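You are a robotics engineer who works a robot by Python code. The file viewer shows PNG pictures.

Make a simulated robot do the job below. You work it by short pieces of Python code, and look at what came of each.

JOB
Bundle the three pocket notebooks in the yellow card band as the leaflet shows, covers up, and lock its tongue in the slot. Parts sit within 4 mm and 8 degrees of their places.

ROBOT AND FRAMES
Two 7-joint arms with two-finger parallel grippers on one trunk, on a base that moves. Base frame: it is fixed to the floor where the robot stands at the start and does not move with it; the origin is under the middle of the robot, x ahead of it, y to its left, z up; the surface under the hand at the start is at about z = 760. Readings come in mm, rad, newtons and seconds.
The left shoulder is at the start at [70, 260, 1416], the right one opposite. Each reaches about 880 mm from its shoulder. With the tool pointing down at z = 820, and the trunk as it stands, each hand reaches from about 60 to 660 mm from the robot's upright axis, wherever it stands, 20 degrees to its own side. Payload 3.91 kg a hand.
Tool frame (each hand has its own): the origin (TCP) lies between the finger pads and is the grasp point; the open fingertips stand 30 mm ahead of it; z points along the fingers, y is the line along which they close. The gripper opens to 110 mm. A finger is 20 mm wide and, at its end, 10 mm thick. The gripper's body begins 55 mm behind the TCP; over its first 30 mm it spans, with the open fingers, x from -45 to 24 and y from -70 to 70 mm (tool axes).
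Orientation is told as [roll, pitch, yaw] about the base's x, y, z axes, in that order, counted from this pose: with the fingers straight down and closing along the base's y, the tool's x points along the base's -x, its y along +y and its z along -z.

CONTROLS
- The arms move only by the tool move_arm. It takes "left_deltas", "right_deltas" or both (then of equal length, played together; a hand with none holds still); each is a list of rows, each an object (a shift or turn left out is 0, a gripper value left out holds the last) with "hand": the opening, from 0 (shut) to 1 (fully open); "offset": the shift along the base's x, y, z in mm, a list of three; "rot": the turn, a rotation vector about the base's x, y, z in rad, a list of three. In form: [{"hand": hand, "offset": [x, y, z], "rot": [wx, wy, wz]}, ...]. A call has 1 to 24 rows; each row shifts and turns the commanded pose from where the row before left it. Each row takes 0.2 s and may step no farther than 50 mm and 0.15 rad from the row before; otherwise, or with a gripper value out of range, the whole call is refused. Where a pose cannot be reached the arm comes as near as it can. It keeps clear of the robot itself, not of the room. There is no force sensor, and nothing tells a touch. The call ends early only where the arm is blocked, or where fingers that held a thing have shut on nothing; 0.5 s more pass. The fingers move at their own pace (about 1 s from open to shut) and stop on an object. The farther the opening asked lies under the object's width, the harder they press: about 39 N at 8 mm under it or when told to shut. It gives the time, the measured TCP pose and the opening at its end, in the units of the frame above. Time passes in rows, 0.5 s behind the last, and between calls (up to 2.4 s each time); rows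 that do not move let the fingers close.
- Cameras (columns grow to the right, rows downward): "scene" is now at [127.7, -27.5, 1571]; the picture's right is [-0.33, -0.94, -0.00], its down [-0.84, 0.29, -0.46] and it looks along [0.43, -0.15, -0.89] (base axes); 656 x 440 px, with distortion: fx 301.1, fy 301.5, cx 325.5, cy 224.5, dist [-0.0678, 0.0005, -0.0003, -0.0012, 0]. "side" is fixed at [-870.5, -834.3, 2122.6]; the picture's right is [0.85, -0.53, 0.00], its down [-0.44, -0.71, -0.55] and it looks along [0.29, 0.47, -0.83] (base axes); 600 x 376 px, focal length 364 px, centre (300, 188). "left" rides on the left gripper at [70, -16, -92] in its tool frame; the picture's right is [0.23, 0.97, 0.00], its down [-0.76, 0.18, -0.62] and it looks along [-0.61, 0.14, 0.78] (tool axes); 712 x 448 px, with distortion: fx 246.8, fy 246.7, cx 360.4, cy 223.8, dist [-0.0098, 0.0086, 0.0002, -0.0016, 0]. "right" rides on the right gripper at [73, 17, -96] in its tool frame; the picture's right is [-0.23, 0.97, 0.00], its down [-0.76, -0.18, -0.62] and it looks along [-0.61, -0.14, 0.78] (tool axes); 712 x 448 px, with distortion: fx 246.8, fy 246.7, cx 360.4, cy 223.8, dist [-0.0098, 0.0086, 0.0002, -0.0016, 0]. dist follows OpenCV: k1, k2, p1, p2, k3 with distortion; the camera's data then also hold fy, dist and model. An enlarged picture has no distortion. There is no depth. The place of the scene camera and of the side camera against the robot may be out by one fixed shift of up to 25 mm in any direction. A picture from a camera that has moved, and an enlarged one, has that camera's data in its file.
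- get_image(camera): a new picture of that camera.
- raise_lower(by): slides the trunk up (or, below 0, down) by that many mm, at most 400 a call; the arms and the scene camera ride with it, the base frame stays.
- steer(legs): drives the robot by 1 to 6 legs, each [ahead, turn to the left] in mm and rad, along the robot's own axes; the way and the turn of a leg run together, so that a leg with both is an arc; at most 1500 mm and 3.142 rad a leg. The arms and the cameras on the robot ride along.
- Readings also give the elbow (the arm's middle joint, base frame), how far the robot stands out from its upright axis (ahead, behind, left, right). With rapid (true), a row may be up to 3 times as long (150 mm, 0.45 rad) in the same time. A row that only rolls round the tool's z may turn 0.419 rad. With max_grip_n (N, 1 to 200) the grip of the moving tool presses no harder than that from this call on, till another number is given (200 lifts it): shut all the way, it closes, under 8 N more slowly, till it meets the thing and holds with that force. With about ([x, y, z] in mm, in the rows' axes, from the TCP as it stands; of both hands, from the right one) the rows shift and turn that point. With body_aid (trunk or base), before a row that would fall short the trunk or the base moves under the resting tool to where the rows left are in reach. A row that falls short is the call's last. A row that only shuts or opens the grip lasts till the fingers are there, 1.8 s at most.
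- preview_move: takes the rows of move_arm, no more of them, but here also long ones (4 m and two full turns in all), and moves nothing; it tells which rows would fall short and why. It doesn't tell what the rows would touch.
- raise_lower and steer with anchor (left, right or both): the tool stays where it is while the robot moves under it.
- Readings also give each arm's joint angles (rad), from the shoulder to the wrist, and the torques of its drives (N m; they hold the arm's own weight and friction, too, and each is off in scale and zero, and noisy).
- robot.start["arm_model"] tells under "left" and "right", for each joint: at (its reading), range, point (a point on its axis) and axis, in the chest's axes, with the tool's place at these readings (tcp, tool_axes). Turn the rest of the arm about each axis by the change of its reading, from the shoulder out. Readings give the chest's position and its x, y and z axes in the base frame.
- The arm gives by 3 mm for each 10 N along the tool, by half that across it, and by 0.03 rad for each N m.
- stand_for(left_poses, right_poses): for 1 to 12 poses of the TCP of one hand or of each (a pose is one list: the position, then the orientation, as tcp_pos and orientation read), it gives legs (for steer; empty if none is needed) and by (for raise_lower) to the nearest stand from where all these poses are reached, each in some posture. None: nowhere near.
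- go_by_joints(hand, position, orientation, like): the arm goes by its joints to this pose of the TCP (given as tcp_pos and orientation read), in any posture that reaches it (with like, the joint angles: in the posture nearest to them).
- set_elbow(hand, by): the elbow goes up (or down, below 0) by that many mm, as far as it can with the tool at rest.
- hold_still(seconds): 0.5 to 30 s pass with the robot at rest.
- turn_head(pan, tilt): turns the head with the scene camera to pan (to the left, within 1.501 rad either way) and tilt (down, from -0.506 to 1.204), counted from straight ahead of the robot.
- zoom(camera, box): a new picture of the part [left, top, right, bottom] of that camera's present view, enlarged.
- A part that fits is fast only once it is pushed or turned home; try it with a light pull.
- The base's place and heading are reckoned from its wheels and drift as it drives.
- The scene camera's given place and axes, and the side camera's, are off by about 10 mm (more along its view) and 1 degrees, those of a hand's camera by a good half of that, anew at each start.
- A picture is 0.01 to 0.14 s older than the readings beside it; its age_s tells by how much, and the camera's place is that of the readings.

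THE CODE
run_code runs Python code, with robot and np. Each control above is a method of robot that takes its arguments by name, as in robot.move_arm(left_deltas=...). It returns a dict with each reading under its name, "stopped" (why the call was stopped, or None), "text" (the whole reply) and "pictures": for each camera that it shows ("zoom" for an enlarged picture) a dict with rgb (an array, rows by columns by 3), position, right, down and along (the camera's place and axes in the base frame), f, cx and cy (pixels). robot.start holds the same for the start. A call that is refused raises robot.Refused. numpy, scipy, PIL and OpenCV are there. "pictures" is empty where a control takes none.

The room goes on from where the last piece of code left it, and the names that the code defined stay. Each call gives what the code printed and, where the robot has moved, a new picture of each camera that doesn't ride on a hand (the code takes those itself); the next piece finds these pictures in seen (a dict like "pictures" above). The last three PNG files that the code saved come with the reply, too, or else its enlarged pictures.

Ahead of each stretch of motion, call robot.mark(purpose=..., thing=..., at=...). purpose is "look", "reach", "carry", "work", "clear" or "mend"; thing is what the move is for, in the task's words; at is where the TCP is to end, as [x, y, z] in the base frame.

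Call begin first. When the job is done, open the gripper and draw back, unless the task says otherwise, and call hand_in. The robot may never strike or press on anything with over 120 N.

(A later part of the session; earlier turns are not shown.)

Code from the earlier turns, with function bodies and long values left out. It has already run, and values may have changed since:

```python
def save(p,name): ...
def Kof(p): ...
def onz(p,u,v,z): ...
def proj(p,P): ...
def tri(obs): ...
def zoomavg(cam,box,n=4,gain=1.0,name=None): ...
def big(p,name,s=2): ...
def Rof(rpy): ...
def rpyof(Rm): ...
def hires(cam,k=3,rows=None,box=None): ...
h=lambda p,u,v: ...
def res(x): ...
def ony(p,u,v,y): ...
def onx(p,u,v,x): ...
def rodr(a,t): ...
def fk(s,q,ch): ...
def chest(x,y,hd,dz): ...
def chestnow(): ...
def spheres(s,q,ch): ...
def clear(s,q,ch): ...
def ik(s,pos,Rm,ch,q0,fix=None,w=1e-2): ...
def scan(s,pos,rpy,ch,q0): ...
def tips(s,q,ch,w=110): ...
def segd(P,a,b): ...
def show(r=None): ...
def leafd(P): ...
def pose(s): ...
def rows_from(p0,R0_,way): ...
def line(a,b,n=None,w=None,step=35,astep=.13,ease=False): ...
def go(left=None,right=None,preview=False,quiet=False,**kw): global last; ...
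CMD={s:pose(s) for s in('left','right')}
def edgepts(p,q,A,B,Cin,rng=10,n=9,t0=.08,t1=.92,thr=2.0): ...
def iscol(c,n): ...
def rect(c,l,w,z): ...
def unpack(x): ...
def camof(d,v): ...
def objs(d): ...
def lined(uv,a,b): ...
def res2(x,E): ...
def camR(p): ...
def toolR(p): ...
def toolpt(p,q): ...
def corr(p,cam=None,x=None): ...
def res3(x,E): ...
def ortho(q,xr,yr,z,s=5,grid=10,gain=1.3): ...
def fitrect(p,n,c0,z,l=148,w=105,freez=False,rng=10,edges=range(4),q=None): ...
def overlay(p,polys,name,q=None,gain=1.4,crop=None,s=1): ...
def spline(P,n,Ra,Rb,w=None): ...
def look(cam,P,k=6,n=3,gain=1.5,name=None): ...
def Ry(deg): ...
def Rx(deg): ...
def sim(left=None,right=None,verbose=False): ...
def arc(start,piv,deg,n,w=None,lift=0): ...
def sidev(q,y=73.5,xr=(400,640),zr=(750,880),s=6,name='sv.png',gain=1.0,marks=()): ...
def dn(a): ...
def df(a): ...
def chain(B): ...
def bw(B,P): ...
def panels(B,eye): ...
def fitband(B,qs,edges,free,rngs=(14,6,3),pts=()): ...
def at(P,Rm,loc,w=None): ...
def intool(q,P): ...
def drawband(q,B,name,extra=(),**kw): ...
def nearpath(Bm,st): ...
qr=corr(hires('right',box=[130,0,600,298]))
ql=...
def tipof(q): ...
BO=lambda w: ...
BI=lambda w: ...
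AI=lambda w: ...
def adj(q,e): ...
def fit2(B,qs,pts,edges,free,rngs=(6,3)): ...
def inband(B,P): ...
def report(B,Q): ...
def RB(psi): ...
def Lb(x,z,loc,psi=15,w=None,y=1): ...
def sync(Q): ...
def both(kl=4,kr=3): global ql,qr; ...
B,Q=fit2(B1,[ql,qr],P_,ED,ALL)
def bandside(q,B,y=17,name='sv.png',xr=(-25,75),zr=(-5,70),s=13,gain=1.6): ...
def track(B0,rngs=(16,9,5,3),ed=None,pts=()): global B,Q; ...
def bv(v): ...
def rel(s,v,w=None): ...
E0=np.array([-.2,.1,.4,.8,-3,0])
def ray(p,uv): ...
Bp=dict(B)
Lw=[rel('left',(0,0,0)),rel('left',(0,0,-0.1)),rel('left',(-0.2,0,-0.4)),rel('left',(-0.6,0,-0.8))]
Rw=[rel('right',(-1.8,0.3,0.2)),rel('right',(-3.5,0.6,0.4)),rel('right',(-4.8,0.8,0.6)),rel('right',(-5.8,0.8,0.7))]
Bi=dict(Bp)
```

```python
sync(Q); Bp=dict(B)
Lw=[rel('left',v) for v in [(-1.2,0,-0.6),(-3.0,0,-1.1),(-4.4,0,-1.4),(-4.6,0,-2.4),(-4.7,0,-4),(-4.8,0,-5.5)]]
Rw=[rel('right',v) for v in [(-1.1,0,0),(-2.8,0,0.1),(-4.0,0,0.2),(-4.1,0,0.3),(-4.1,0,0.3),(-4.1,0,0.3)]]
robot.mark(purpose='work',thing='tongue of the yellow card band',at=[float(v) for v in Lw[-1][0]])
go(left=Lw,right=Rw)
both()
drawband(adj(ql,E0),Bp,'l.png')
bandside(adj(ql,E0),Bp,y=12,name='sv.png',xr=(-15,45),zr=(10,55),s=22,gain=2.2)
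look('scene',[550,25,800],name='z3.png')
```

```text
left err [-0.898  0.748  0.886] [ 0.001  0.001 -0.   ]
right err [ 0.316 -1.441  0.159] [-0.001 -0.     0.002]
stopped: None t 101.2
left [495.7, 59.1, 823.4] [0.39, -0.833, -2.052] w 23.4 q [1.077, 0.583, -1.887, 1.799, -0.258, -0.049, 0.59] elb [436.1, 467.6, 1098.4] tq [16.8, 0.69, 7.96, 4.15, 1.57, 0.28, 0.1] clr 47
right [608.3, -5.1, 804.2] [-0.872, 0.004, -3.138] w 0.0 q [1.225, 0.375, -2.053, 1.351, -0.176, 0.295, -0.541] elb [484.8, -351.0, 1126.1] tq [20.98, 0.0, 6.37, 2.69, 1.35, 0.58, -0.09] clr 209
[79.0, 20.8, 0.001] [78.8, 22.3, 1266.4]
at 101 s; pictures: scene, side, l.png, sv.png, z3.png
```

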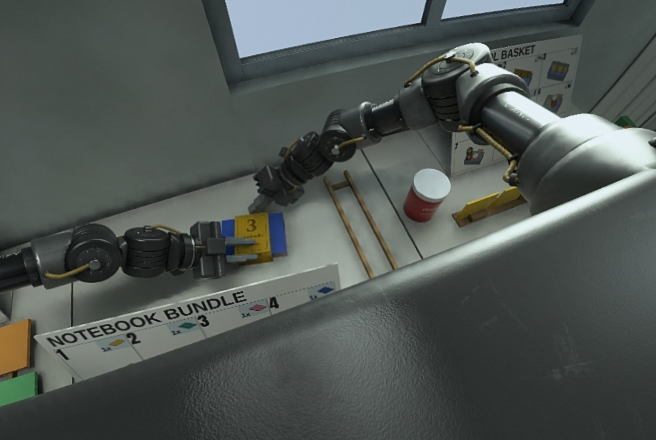

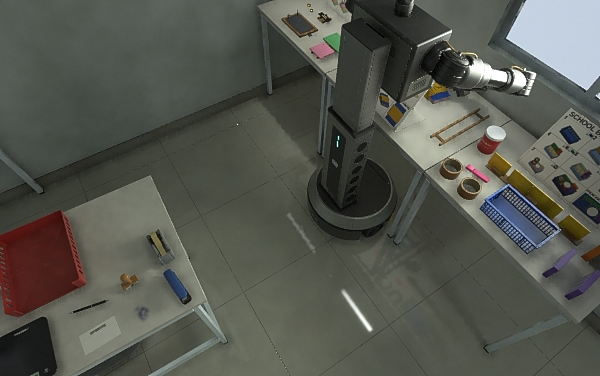

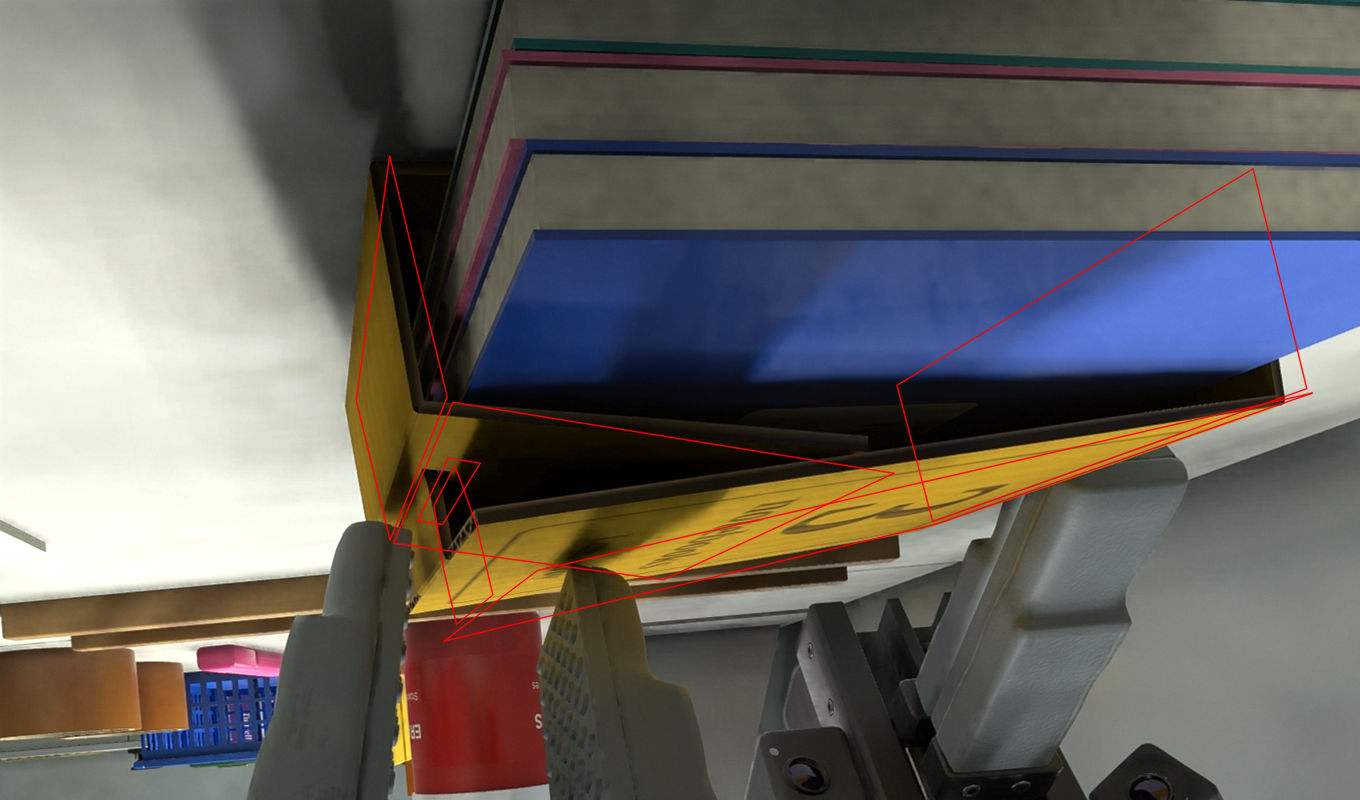

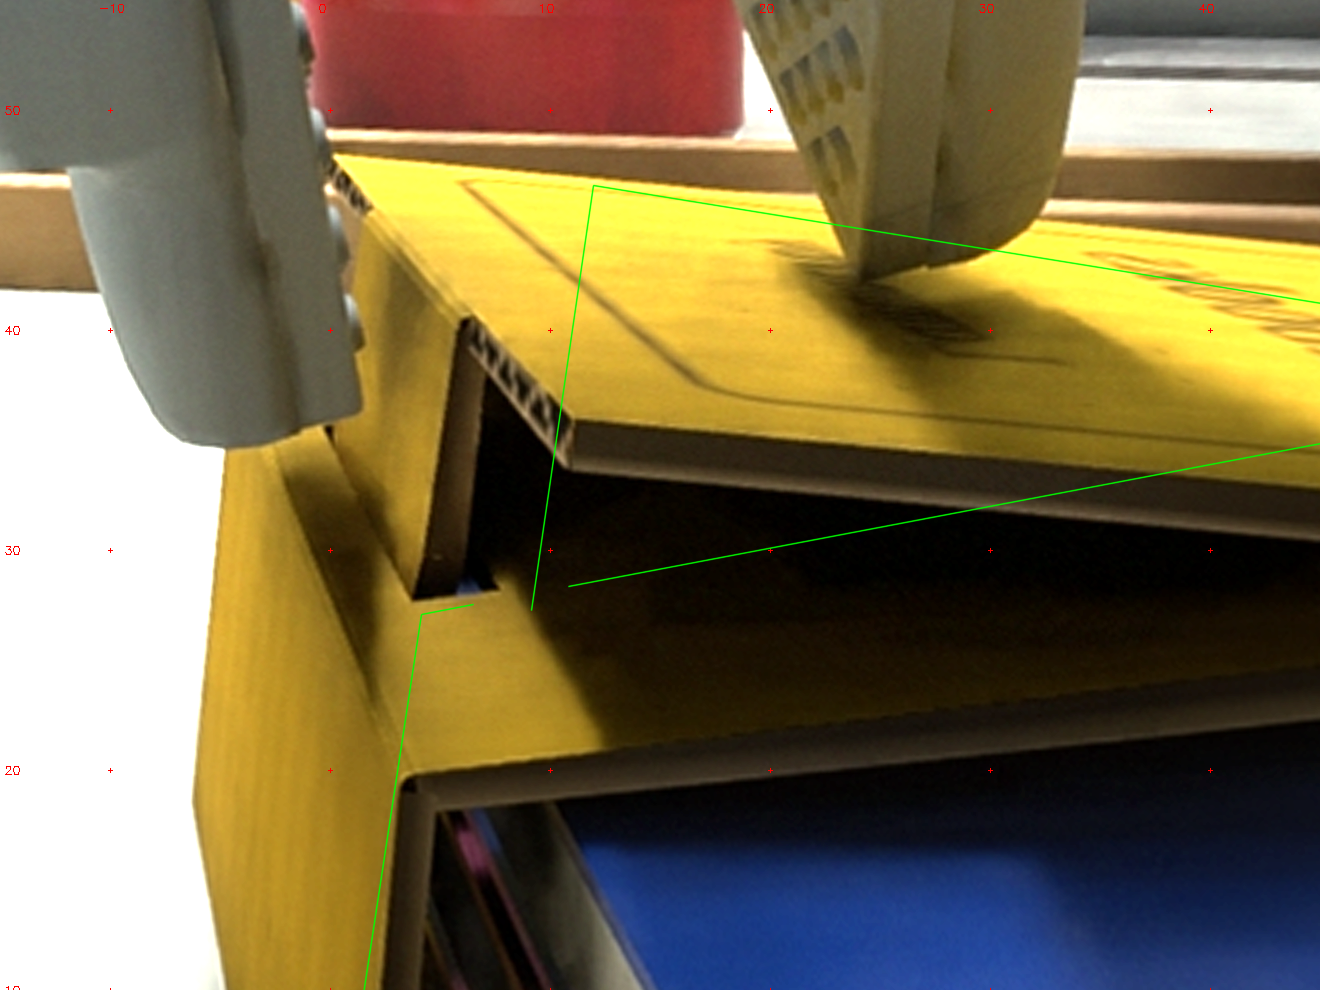

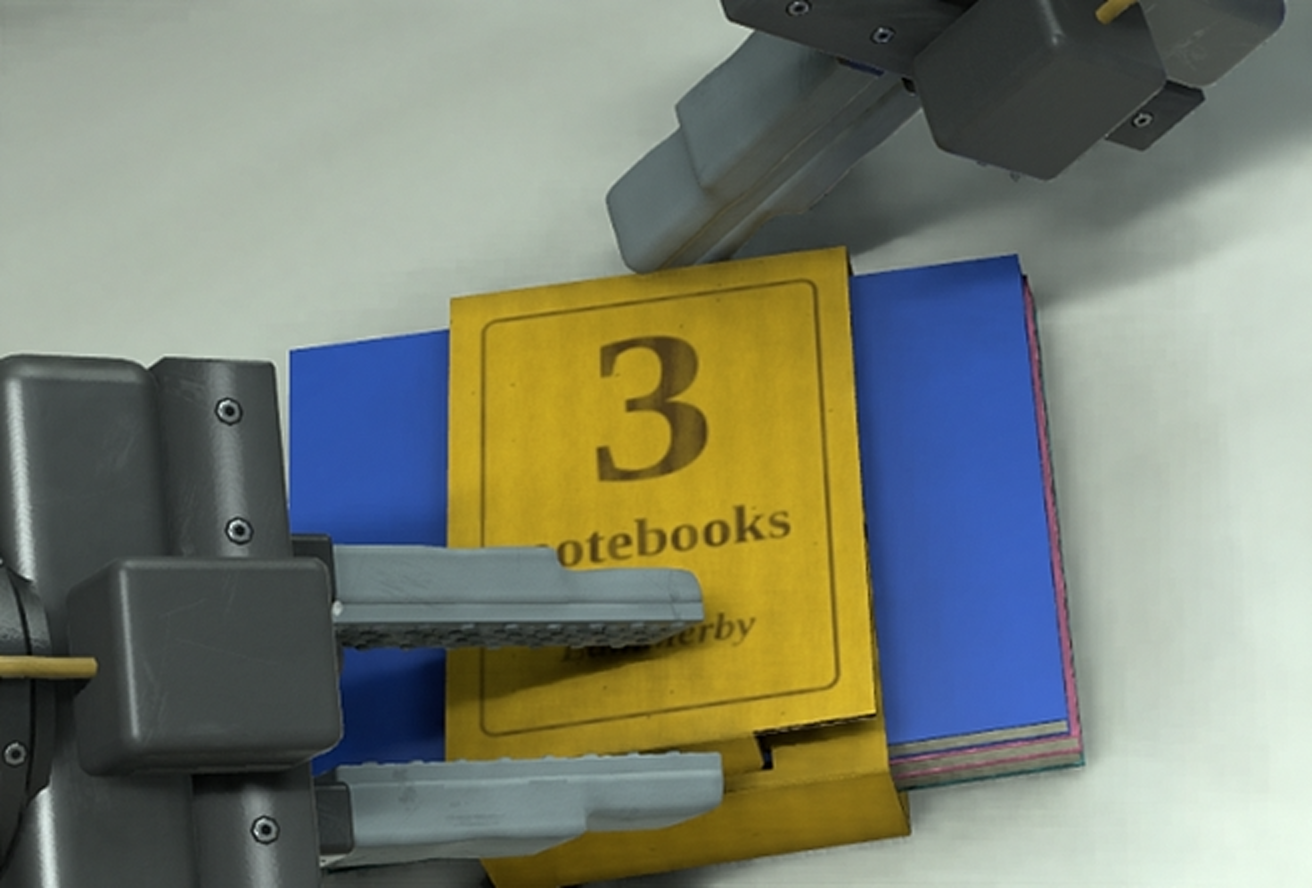

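```python
Bi=dict(Bp); Bi.update(x=Bp['x']-2,c3=95,c4=77,c2=84,c1=90,c0=86)
track(Bi,rngs=(5,3),pts=[(0,'nwall',0,(371,165)),(0,'nwall',1,(414,409)),(0,'nwall',3,(346,401)),(0,'top',1,(480,524)),(0,'top',0,(1284,404)),(0,'tongue',0,(447,557)),(0,'flap',1,(868,449)),(0,'slot',0,(425,470))])
drawband(Q[0],B,'l.png')
drawband(Q[1],B,'r.png')
bandside(Q[0],B,y=17,name='sv.png',xr=(-15,45),zr=(10,55),s=22,gain=2.2)
```

```text
{'x': 481.941, 'y': 43.952, 'yaw': -0.202, 'c3': 95.37, 'c4': 78.197, 'c2': 84.042, 'c1': 90.503, 'c0': 81.295, 'z': 760.6}
cam adj [-0.1 -0.6 -0.7 -0.1 -1.8 -0.4  0.1  0.6  0.4  0.   0.1 -0.1] [(1, 'top', 2, 3), (0, 'top', 0, 15), (0, 'top', 2, 14), (0, 'nwall', 0, 15), (0, 'nwall', 2, 13), (0, 'nwall', 3, 15), (0, 'tongue', 0, 15), (0, 'tongue', 1, 15), (0, 'flap', 0, 15)]
pt res [-2  0 -1  0 -2  4  2  0 -1  1  0  0  0  3 -5 -3]
{'e': [57.0, 33.4], 'c4': [2.6, 27.3], 'c3': [0.0, 0.0], 'c2': [114.0, 0.0], 'c1': [117.1, 29.5], 'c0': [8.5, 39.9], 't': [3.7, 21.0], 's0': [4.9, 27.5], 's1': [9.3, 28.0]}
L: BO [-2.1  0.5 31.6] BI [ 6.3  0.2 33.2] AI [28.9  0.6 39.2] R tip [129.1   0.5  24.7]
at 101 s; pictures: l.png, r.png, sv.png
```

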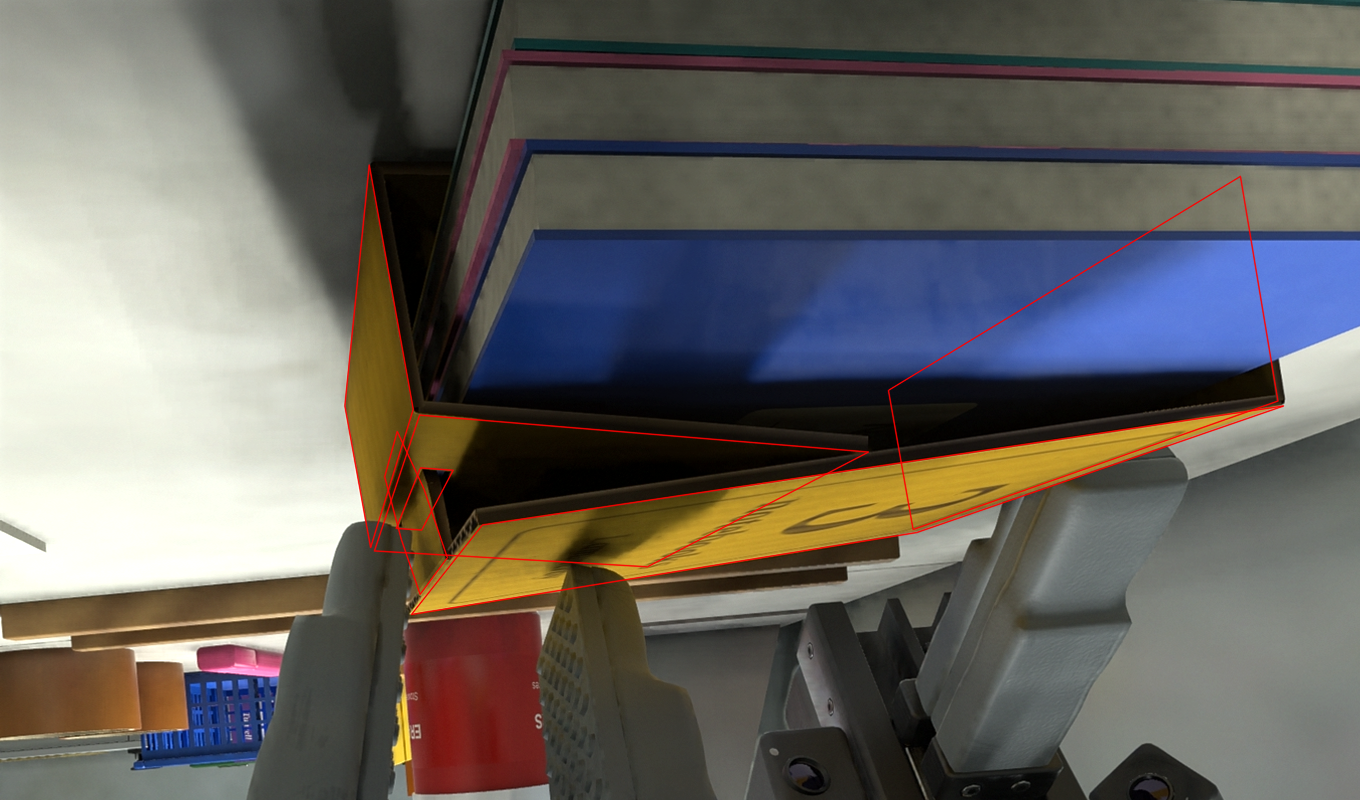

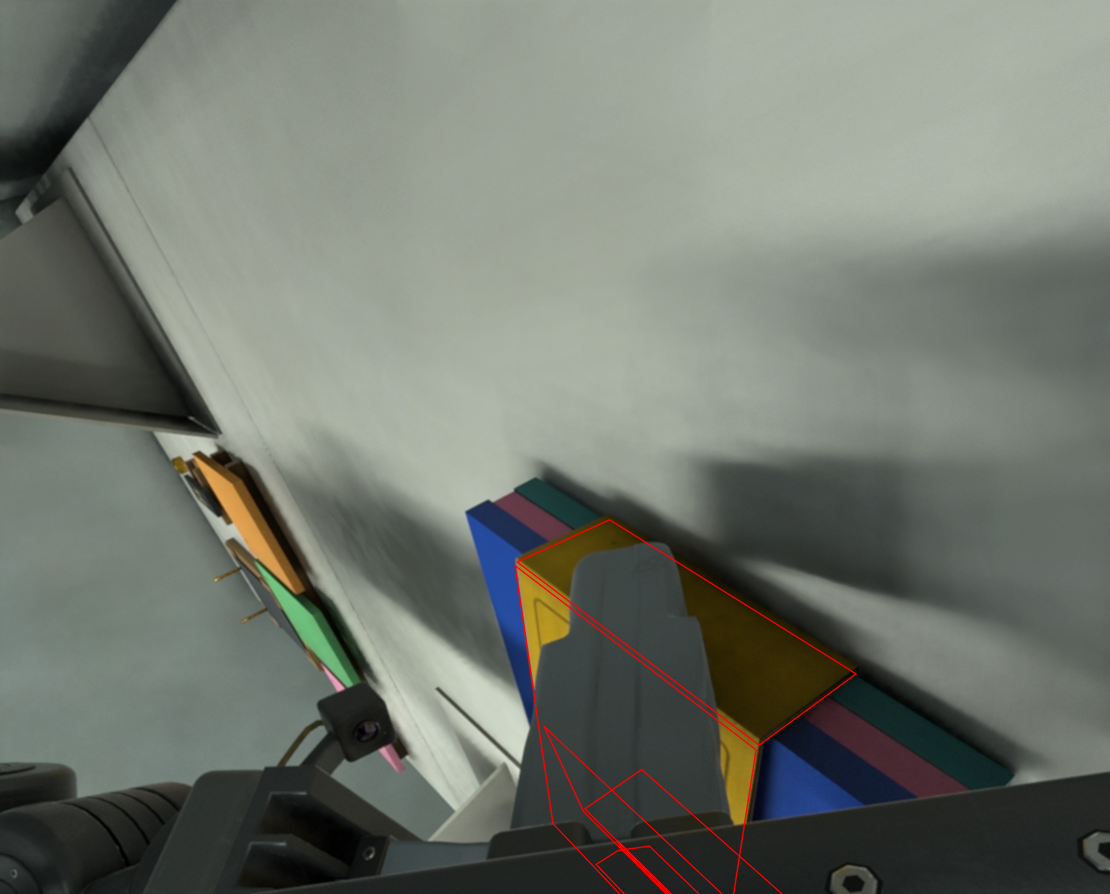

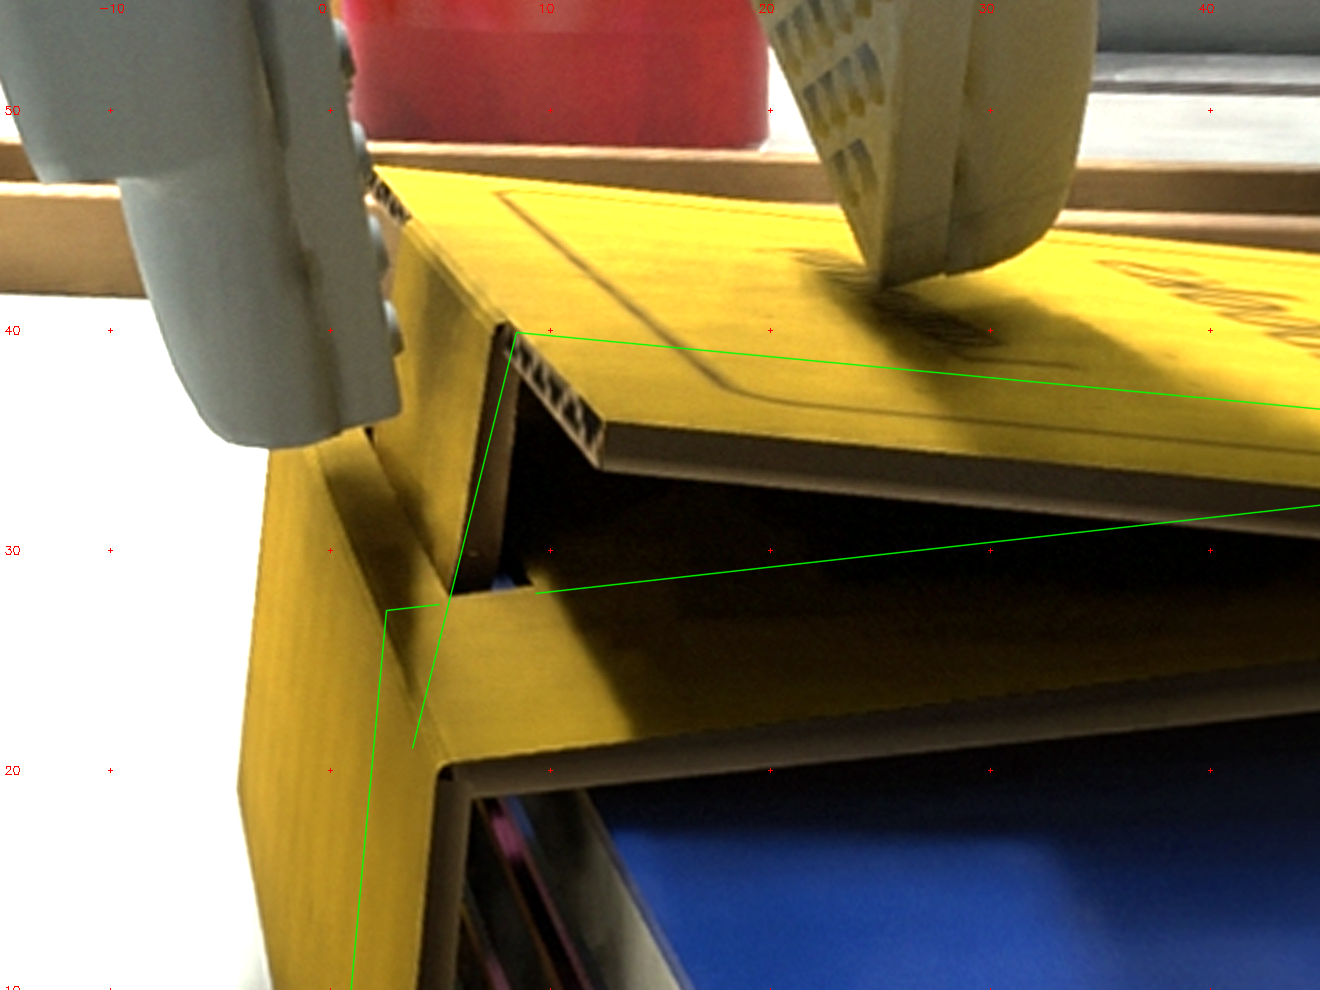

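```python
sync(Q); Bp=dict(B)
w=23.4
print(inband(B,CMD['left'][0]+CMD['left'][1]@AI(w)))
from scipy.spatial.transform import Rotation as Rot
print(Rot.from_matrix(CMD['left'][1]@RB(15).T).as_rotvec())
Lw=[Lb(x,z,AI(w),psi=p,y=0.6) for x,z,p in [(28.8,38.8,12),(28.6,37.9,7.5),(28.3,36.5,3),(28,34.6,0),(27.7,32.6,-1),(27.5,30.8,-1),(27.4,29.5,-1)]]
sim(Lw,None)
print(go(left=Lw,preview=True))
```

```text
[[28.864  0.592 39.223]]
[0.001 0.002 0.016]
ikerr [0. 0.] leafL,leafR,arms,wall,zmin [ 55. 209.  79.  50. 790.]
every row is in reach
at 101 s; pictures: scene, side
```

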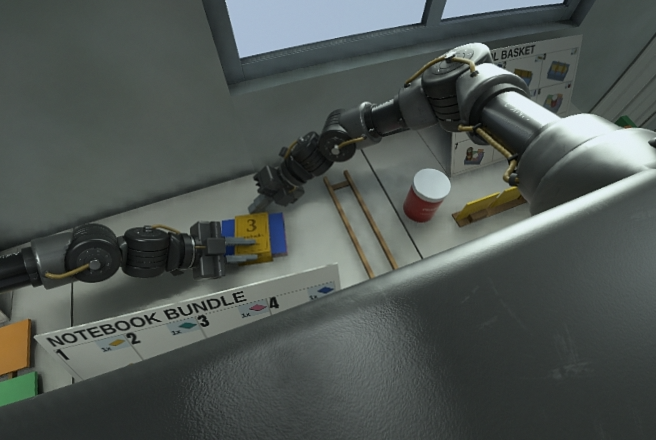

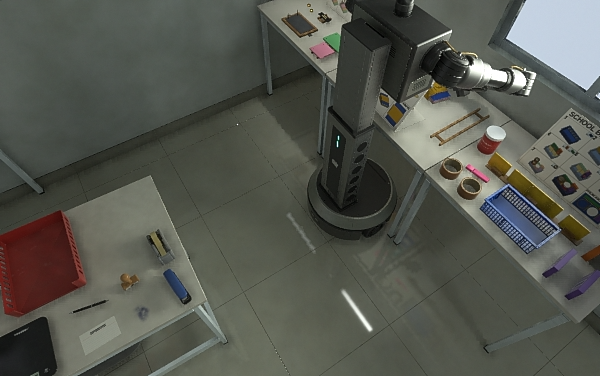

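```python
robot.mark(purpose='work',thing='tongue of the yellow card band',at=[float(v) for v in Lw[-1][0]])
go(left=Lw)
both()
drawband(adj(ql,E0),Bp,'l.png')
bandside(adj(ql,E0),Bp,y=41,name='sv.png',xr=(-20,130),zr=(-5,60),s=9,gain=2.0)
look('scene',[550,25,800],name='z3.png')
```

```text
left err [-0.067 -0.692  1.186] [-0.001 -0.     0.002]
stopped: None t 102.8
left [501.2, 57.0, 818.2] [-0.027, -0.873, -1.751] w 23.1 q [1.126, 0.513, -1.864, 1.658, -0.435, 0.176, 0.819] elb [456.7, 443.6, 1109.0] tq [16.12, 0.35, 6.89, 3.41, 0.55, 0.21, 0.18] clr 73
right [608.0, -5.0, 804.0] [-0.872, 0.002, -3.138] w 0.0 q [1.225, 0.375, -2.054, 1.351, -0.176, 0.295, -0.541] elb [484.8, -351.0, 1126.1] tq [21.86, -0.07, 7.06, 1.97, 1.57, 0.49, -0.13] clr 209
[79.0, 20.8, 0.001] [78.7, 22.3, 1266.5]
at 103 s; pictures: scene, side, l.png, sv.png, z3.png
```

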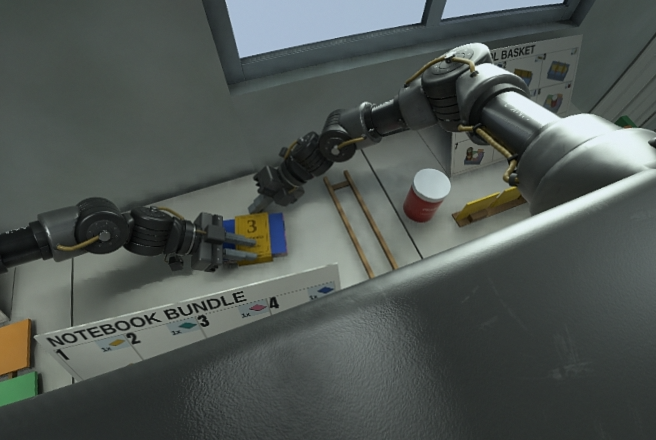

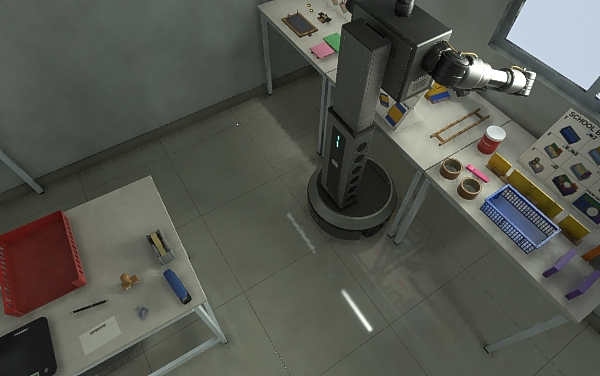

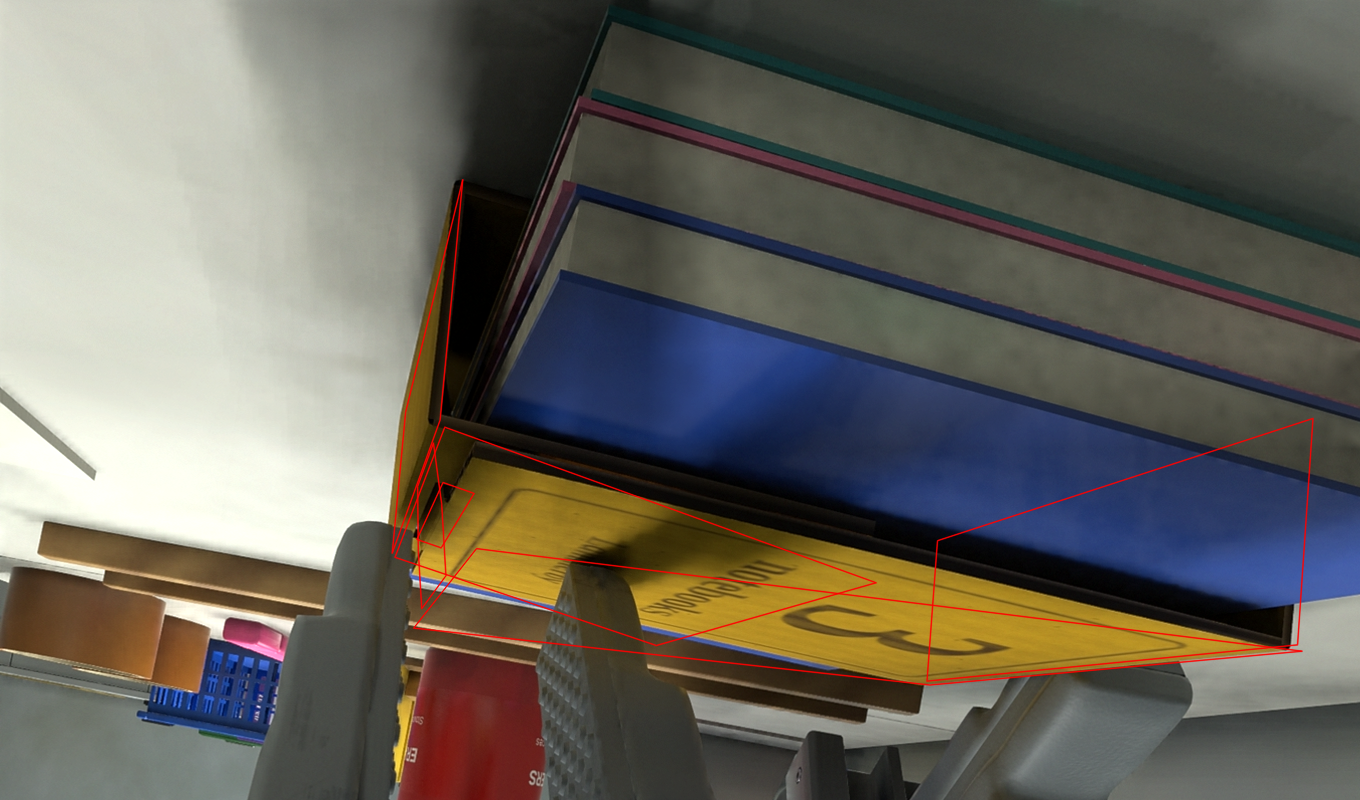

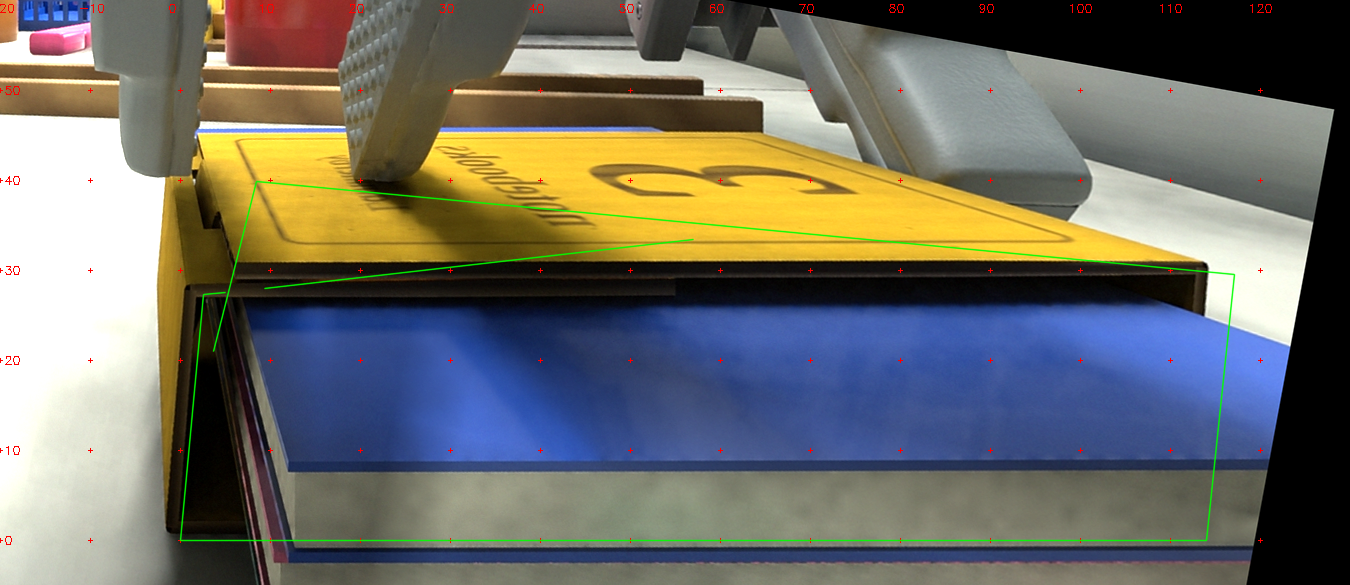

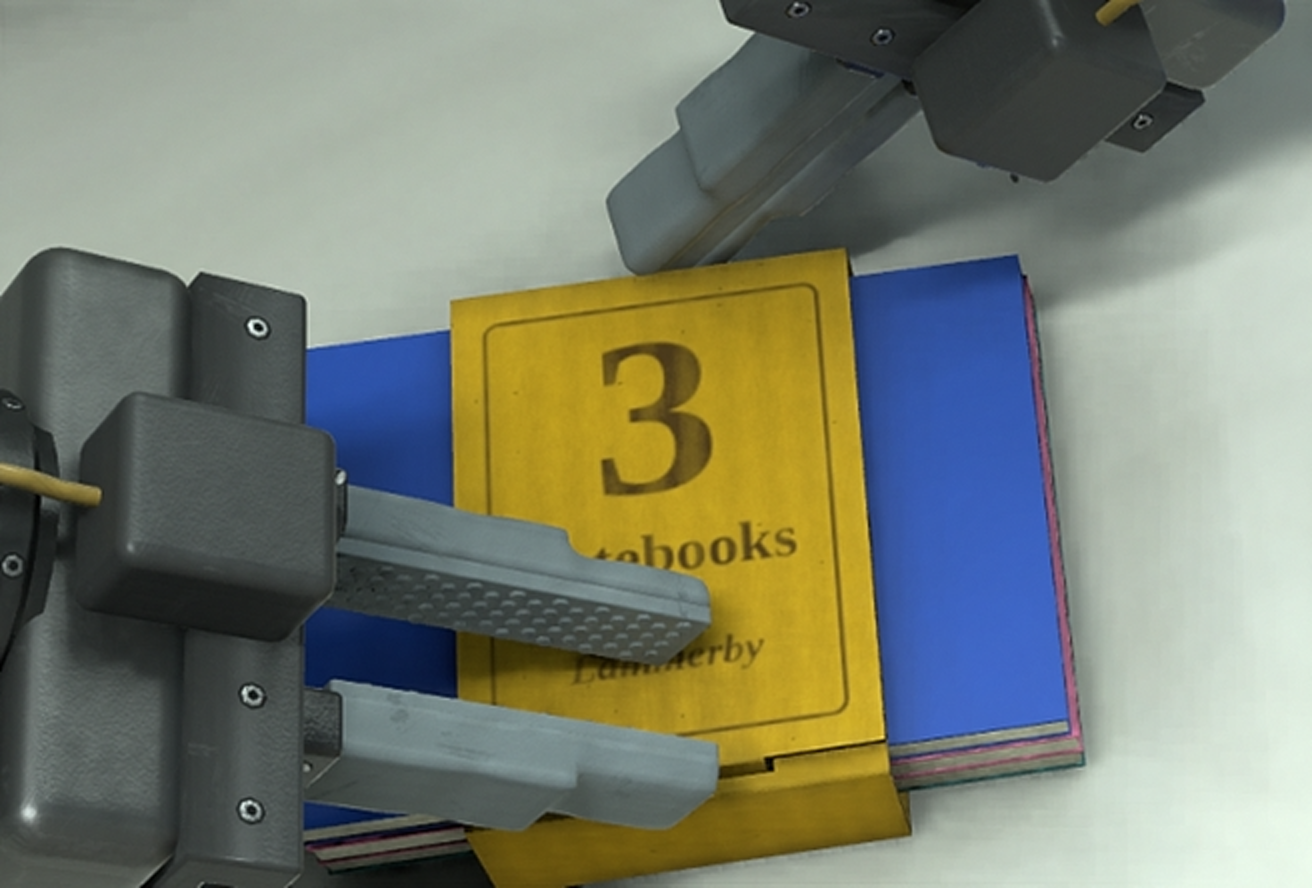

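```python
Bi=dict(Bp); Bi.update(x=Bp['x']-1,c3=94,c4=86,c2=87,c1=93,c0=80)
track(Bi,rngs=(4,3),pts=[(0,'nwall',0,(457,182)),(0,'nwall',1,(429,421)),(0,'top',1,(472,458)),(0,'top',0,(1290,649)),(0,'flap',1,(874,533)),(0,'top',2,(413,570))])
drawband(Q[0],B,'l.png')
bandside(Q[0],B,y=41,name='sv.png',xr=(-8,62),zr=(0,45),s=19,gain=3.5)
```

```text
{'x': 481.031, 'y': 41.938, 'yaw': -0.19, 'c3': 95.297, 'c4': 84.835, 'c2': 85.639, 'c1': 94.46, 'c0': 79.034, 'z': 760.6}
cam adj [ -0.1  -0.3   0.6 -13.6   2.9  -0.4   0.1   0.3   0.2  -0.1  -0.1   0. ] [(1, 'top', 0, 4), (1, 'top', 2, 3), (0, 'top', 0, 15), (0, 'top', 2, 13), (0, 'nwall', 0, 14), (0, 'nwall', 2, 13), (0, 'nwall', 3, 15), (0, 'tongue', 0, 4), (0, 'tongue', 1, 14)]
pt res [-5  0 -1  0 -2 -2 -1  2  2  0  3 -2]
{'e': [57.3, 27.2], 'c4': [2.5, 27.3], 'c3': [0.0, 0.0], 'c2': [114.0, 0.0], 'c1': [116.3, 29.6], 'c0': [7.2, 29.4], 't': [3.5, 10.3], 's0': [4.9, 27.3], 's1': [9.3, 27.3]}
L: BO [-3.7  1.8 32.7] BI [ 4.8  1.3 31.9] AI [27.9  1.  31.6] R tip [129.2   0.8  24.3]
at 103 s; pictures: l.png, sv.png
```

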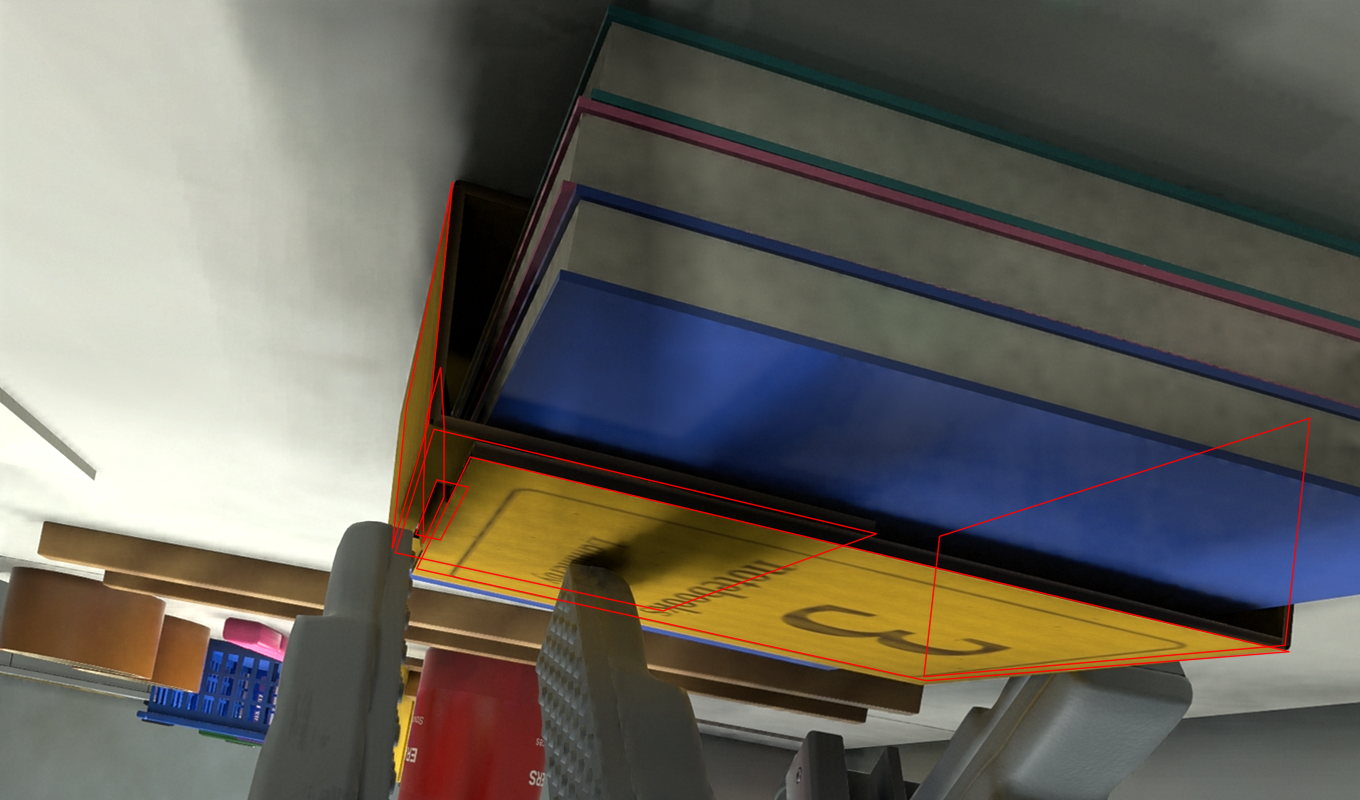

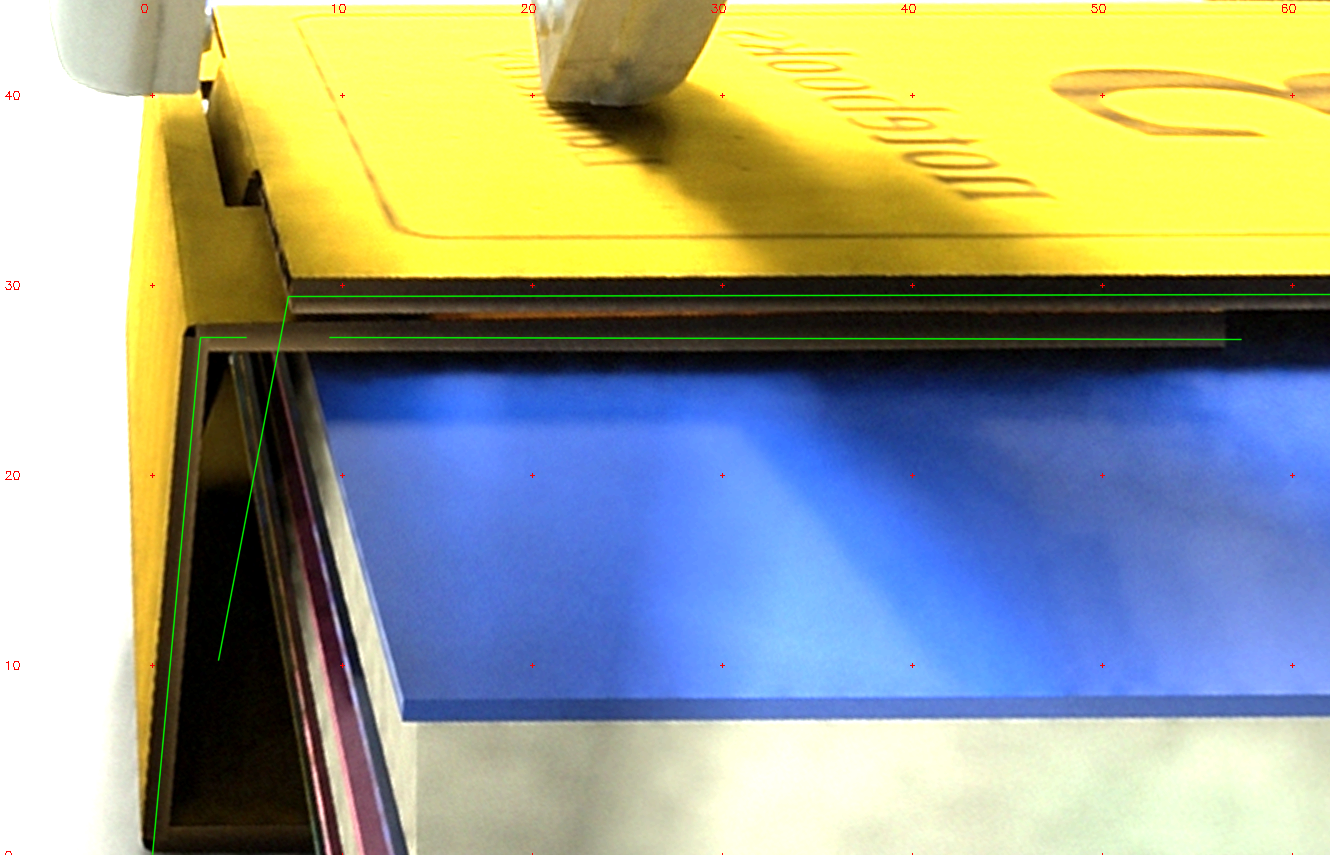

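```python
Bp=dict(B)
Lw=[rel('left',v) for v in [(0,0,-1.2),(0,0,-2.2),(0,0,-2.2),(0,0,-1.0),(0,0,2),(0,0,5.5)]]
robot.mark(purpose='work',thing='tongue of the yellow card band',at=[float(v) for v in Lw[-1][0]])
go(left=Lw)
both()
drawband(adj(ql,E0),Bp,'l.png')
bandside(adj(ql,E0),Bp,y=41,name='sv.png',xr=(-8,62),zr=(0,50),s=19,gain=3.0)
look('scene',[550,25,800],name='z3.png')
```

```text
left err [ 0.433  0.108 -2.614] [ 0.004 -0.     0.003]
stopped: None t 104.3
left [501.7, 57.8, 819.9] [-0.028, -0.869, -1.749] w 23.1 q [1.131, 0.517, -1.861, 1.672, -0.442, 0.169, 0.826] elb [456.7, 444.3, 1111.2] tq [18.74, -0.01, 8.35, 4.5, 1.2, 0.66, 0.15] clr 74
right [608.0, -5.1, 804.0] [-0.872, 0.002, -3.138] w 0.0 q [1.225, 0.375, -2.053, 1.351, -0.178, 0.295, -0.541] elb [484.8, -351.0, 1126.1] tq [22.19, 0.23, 6.92, 1.75, 1.55, 0.4, -0.12] clr 209
[79.0, 20.8, 0.001] [78.8, 22.3, 1266.3]
at 104 s; pictures: scene, side, l.png, sv.png, z3.png
```

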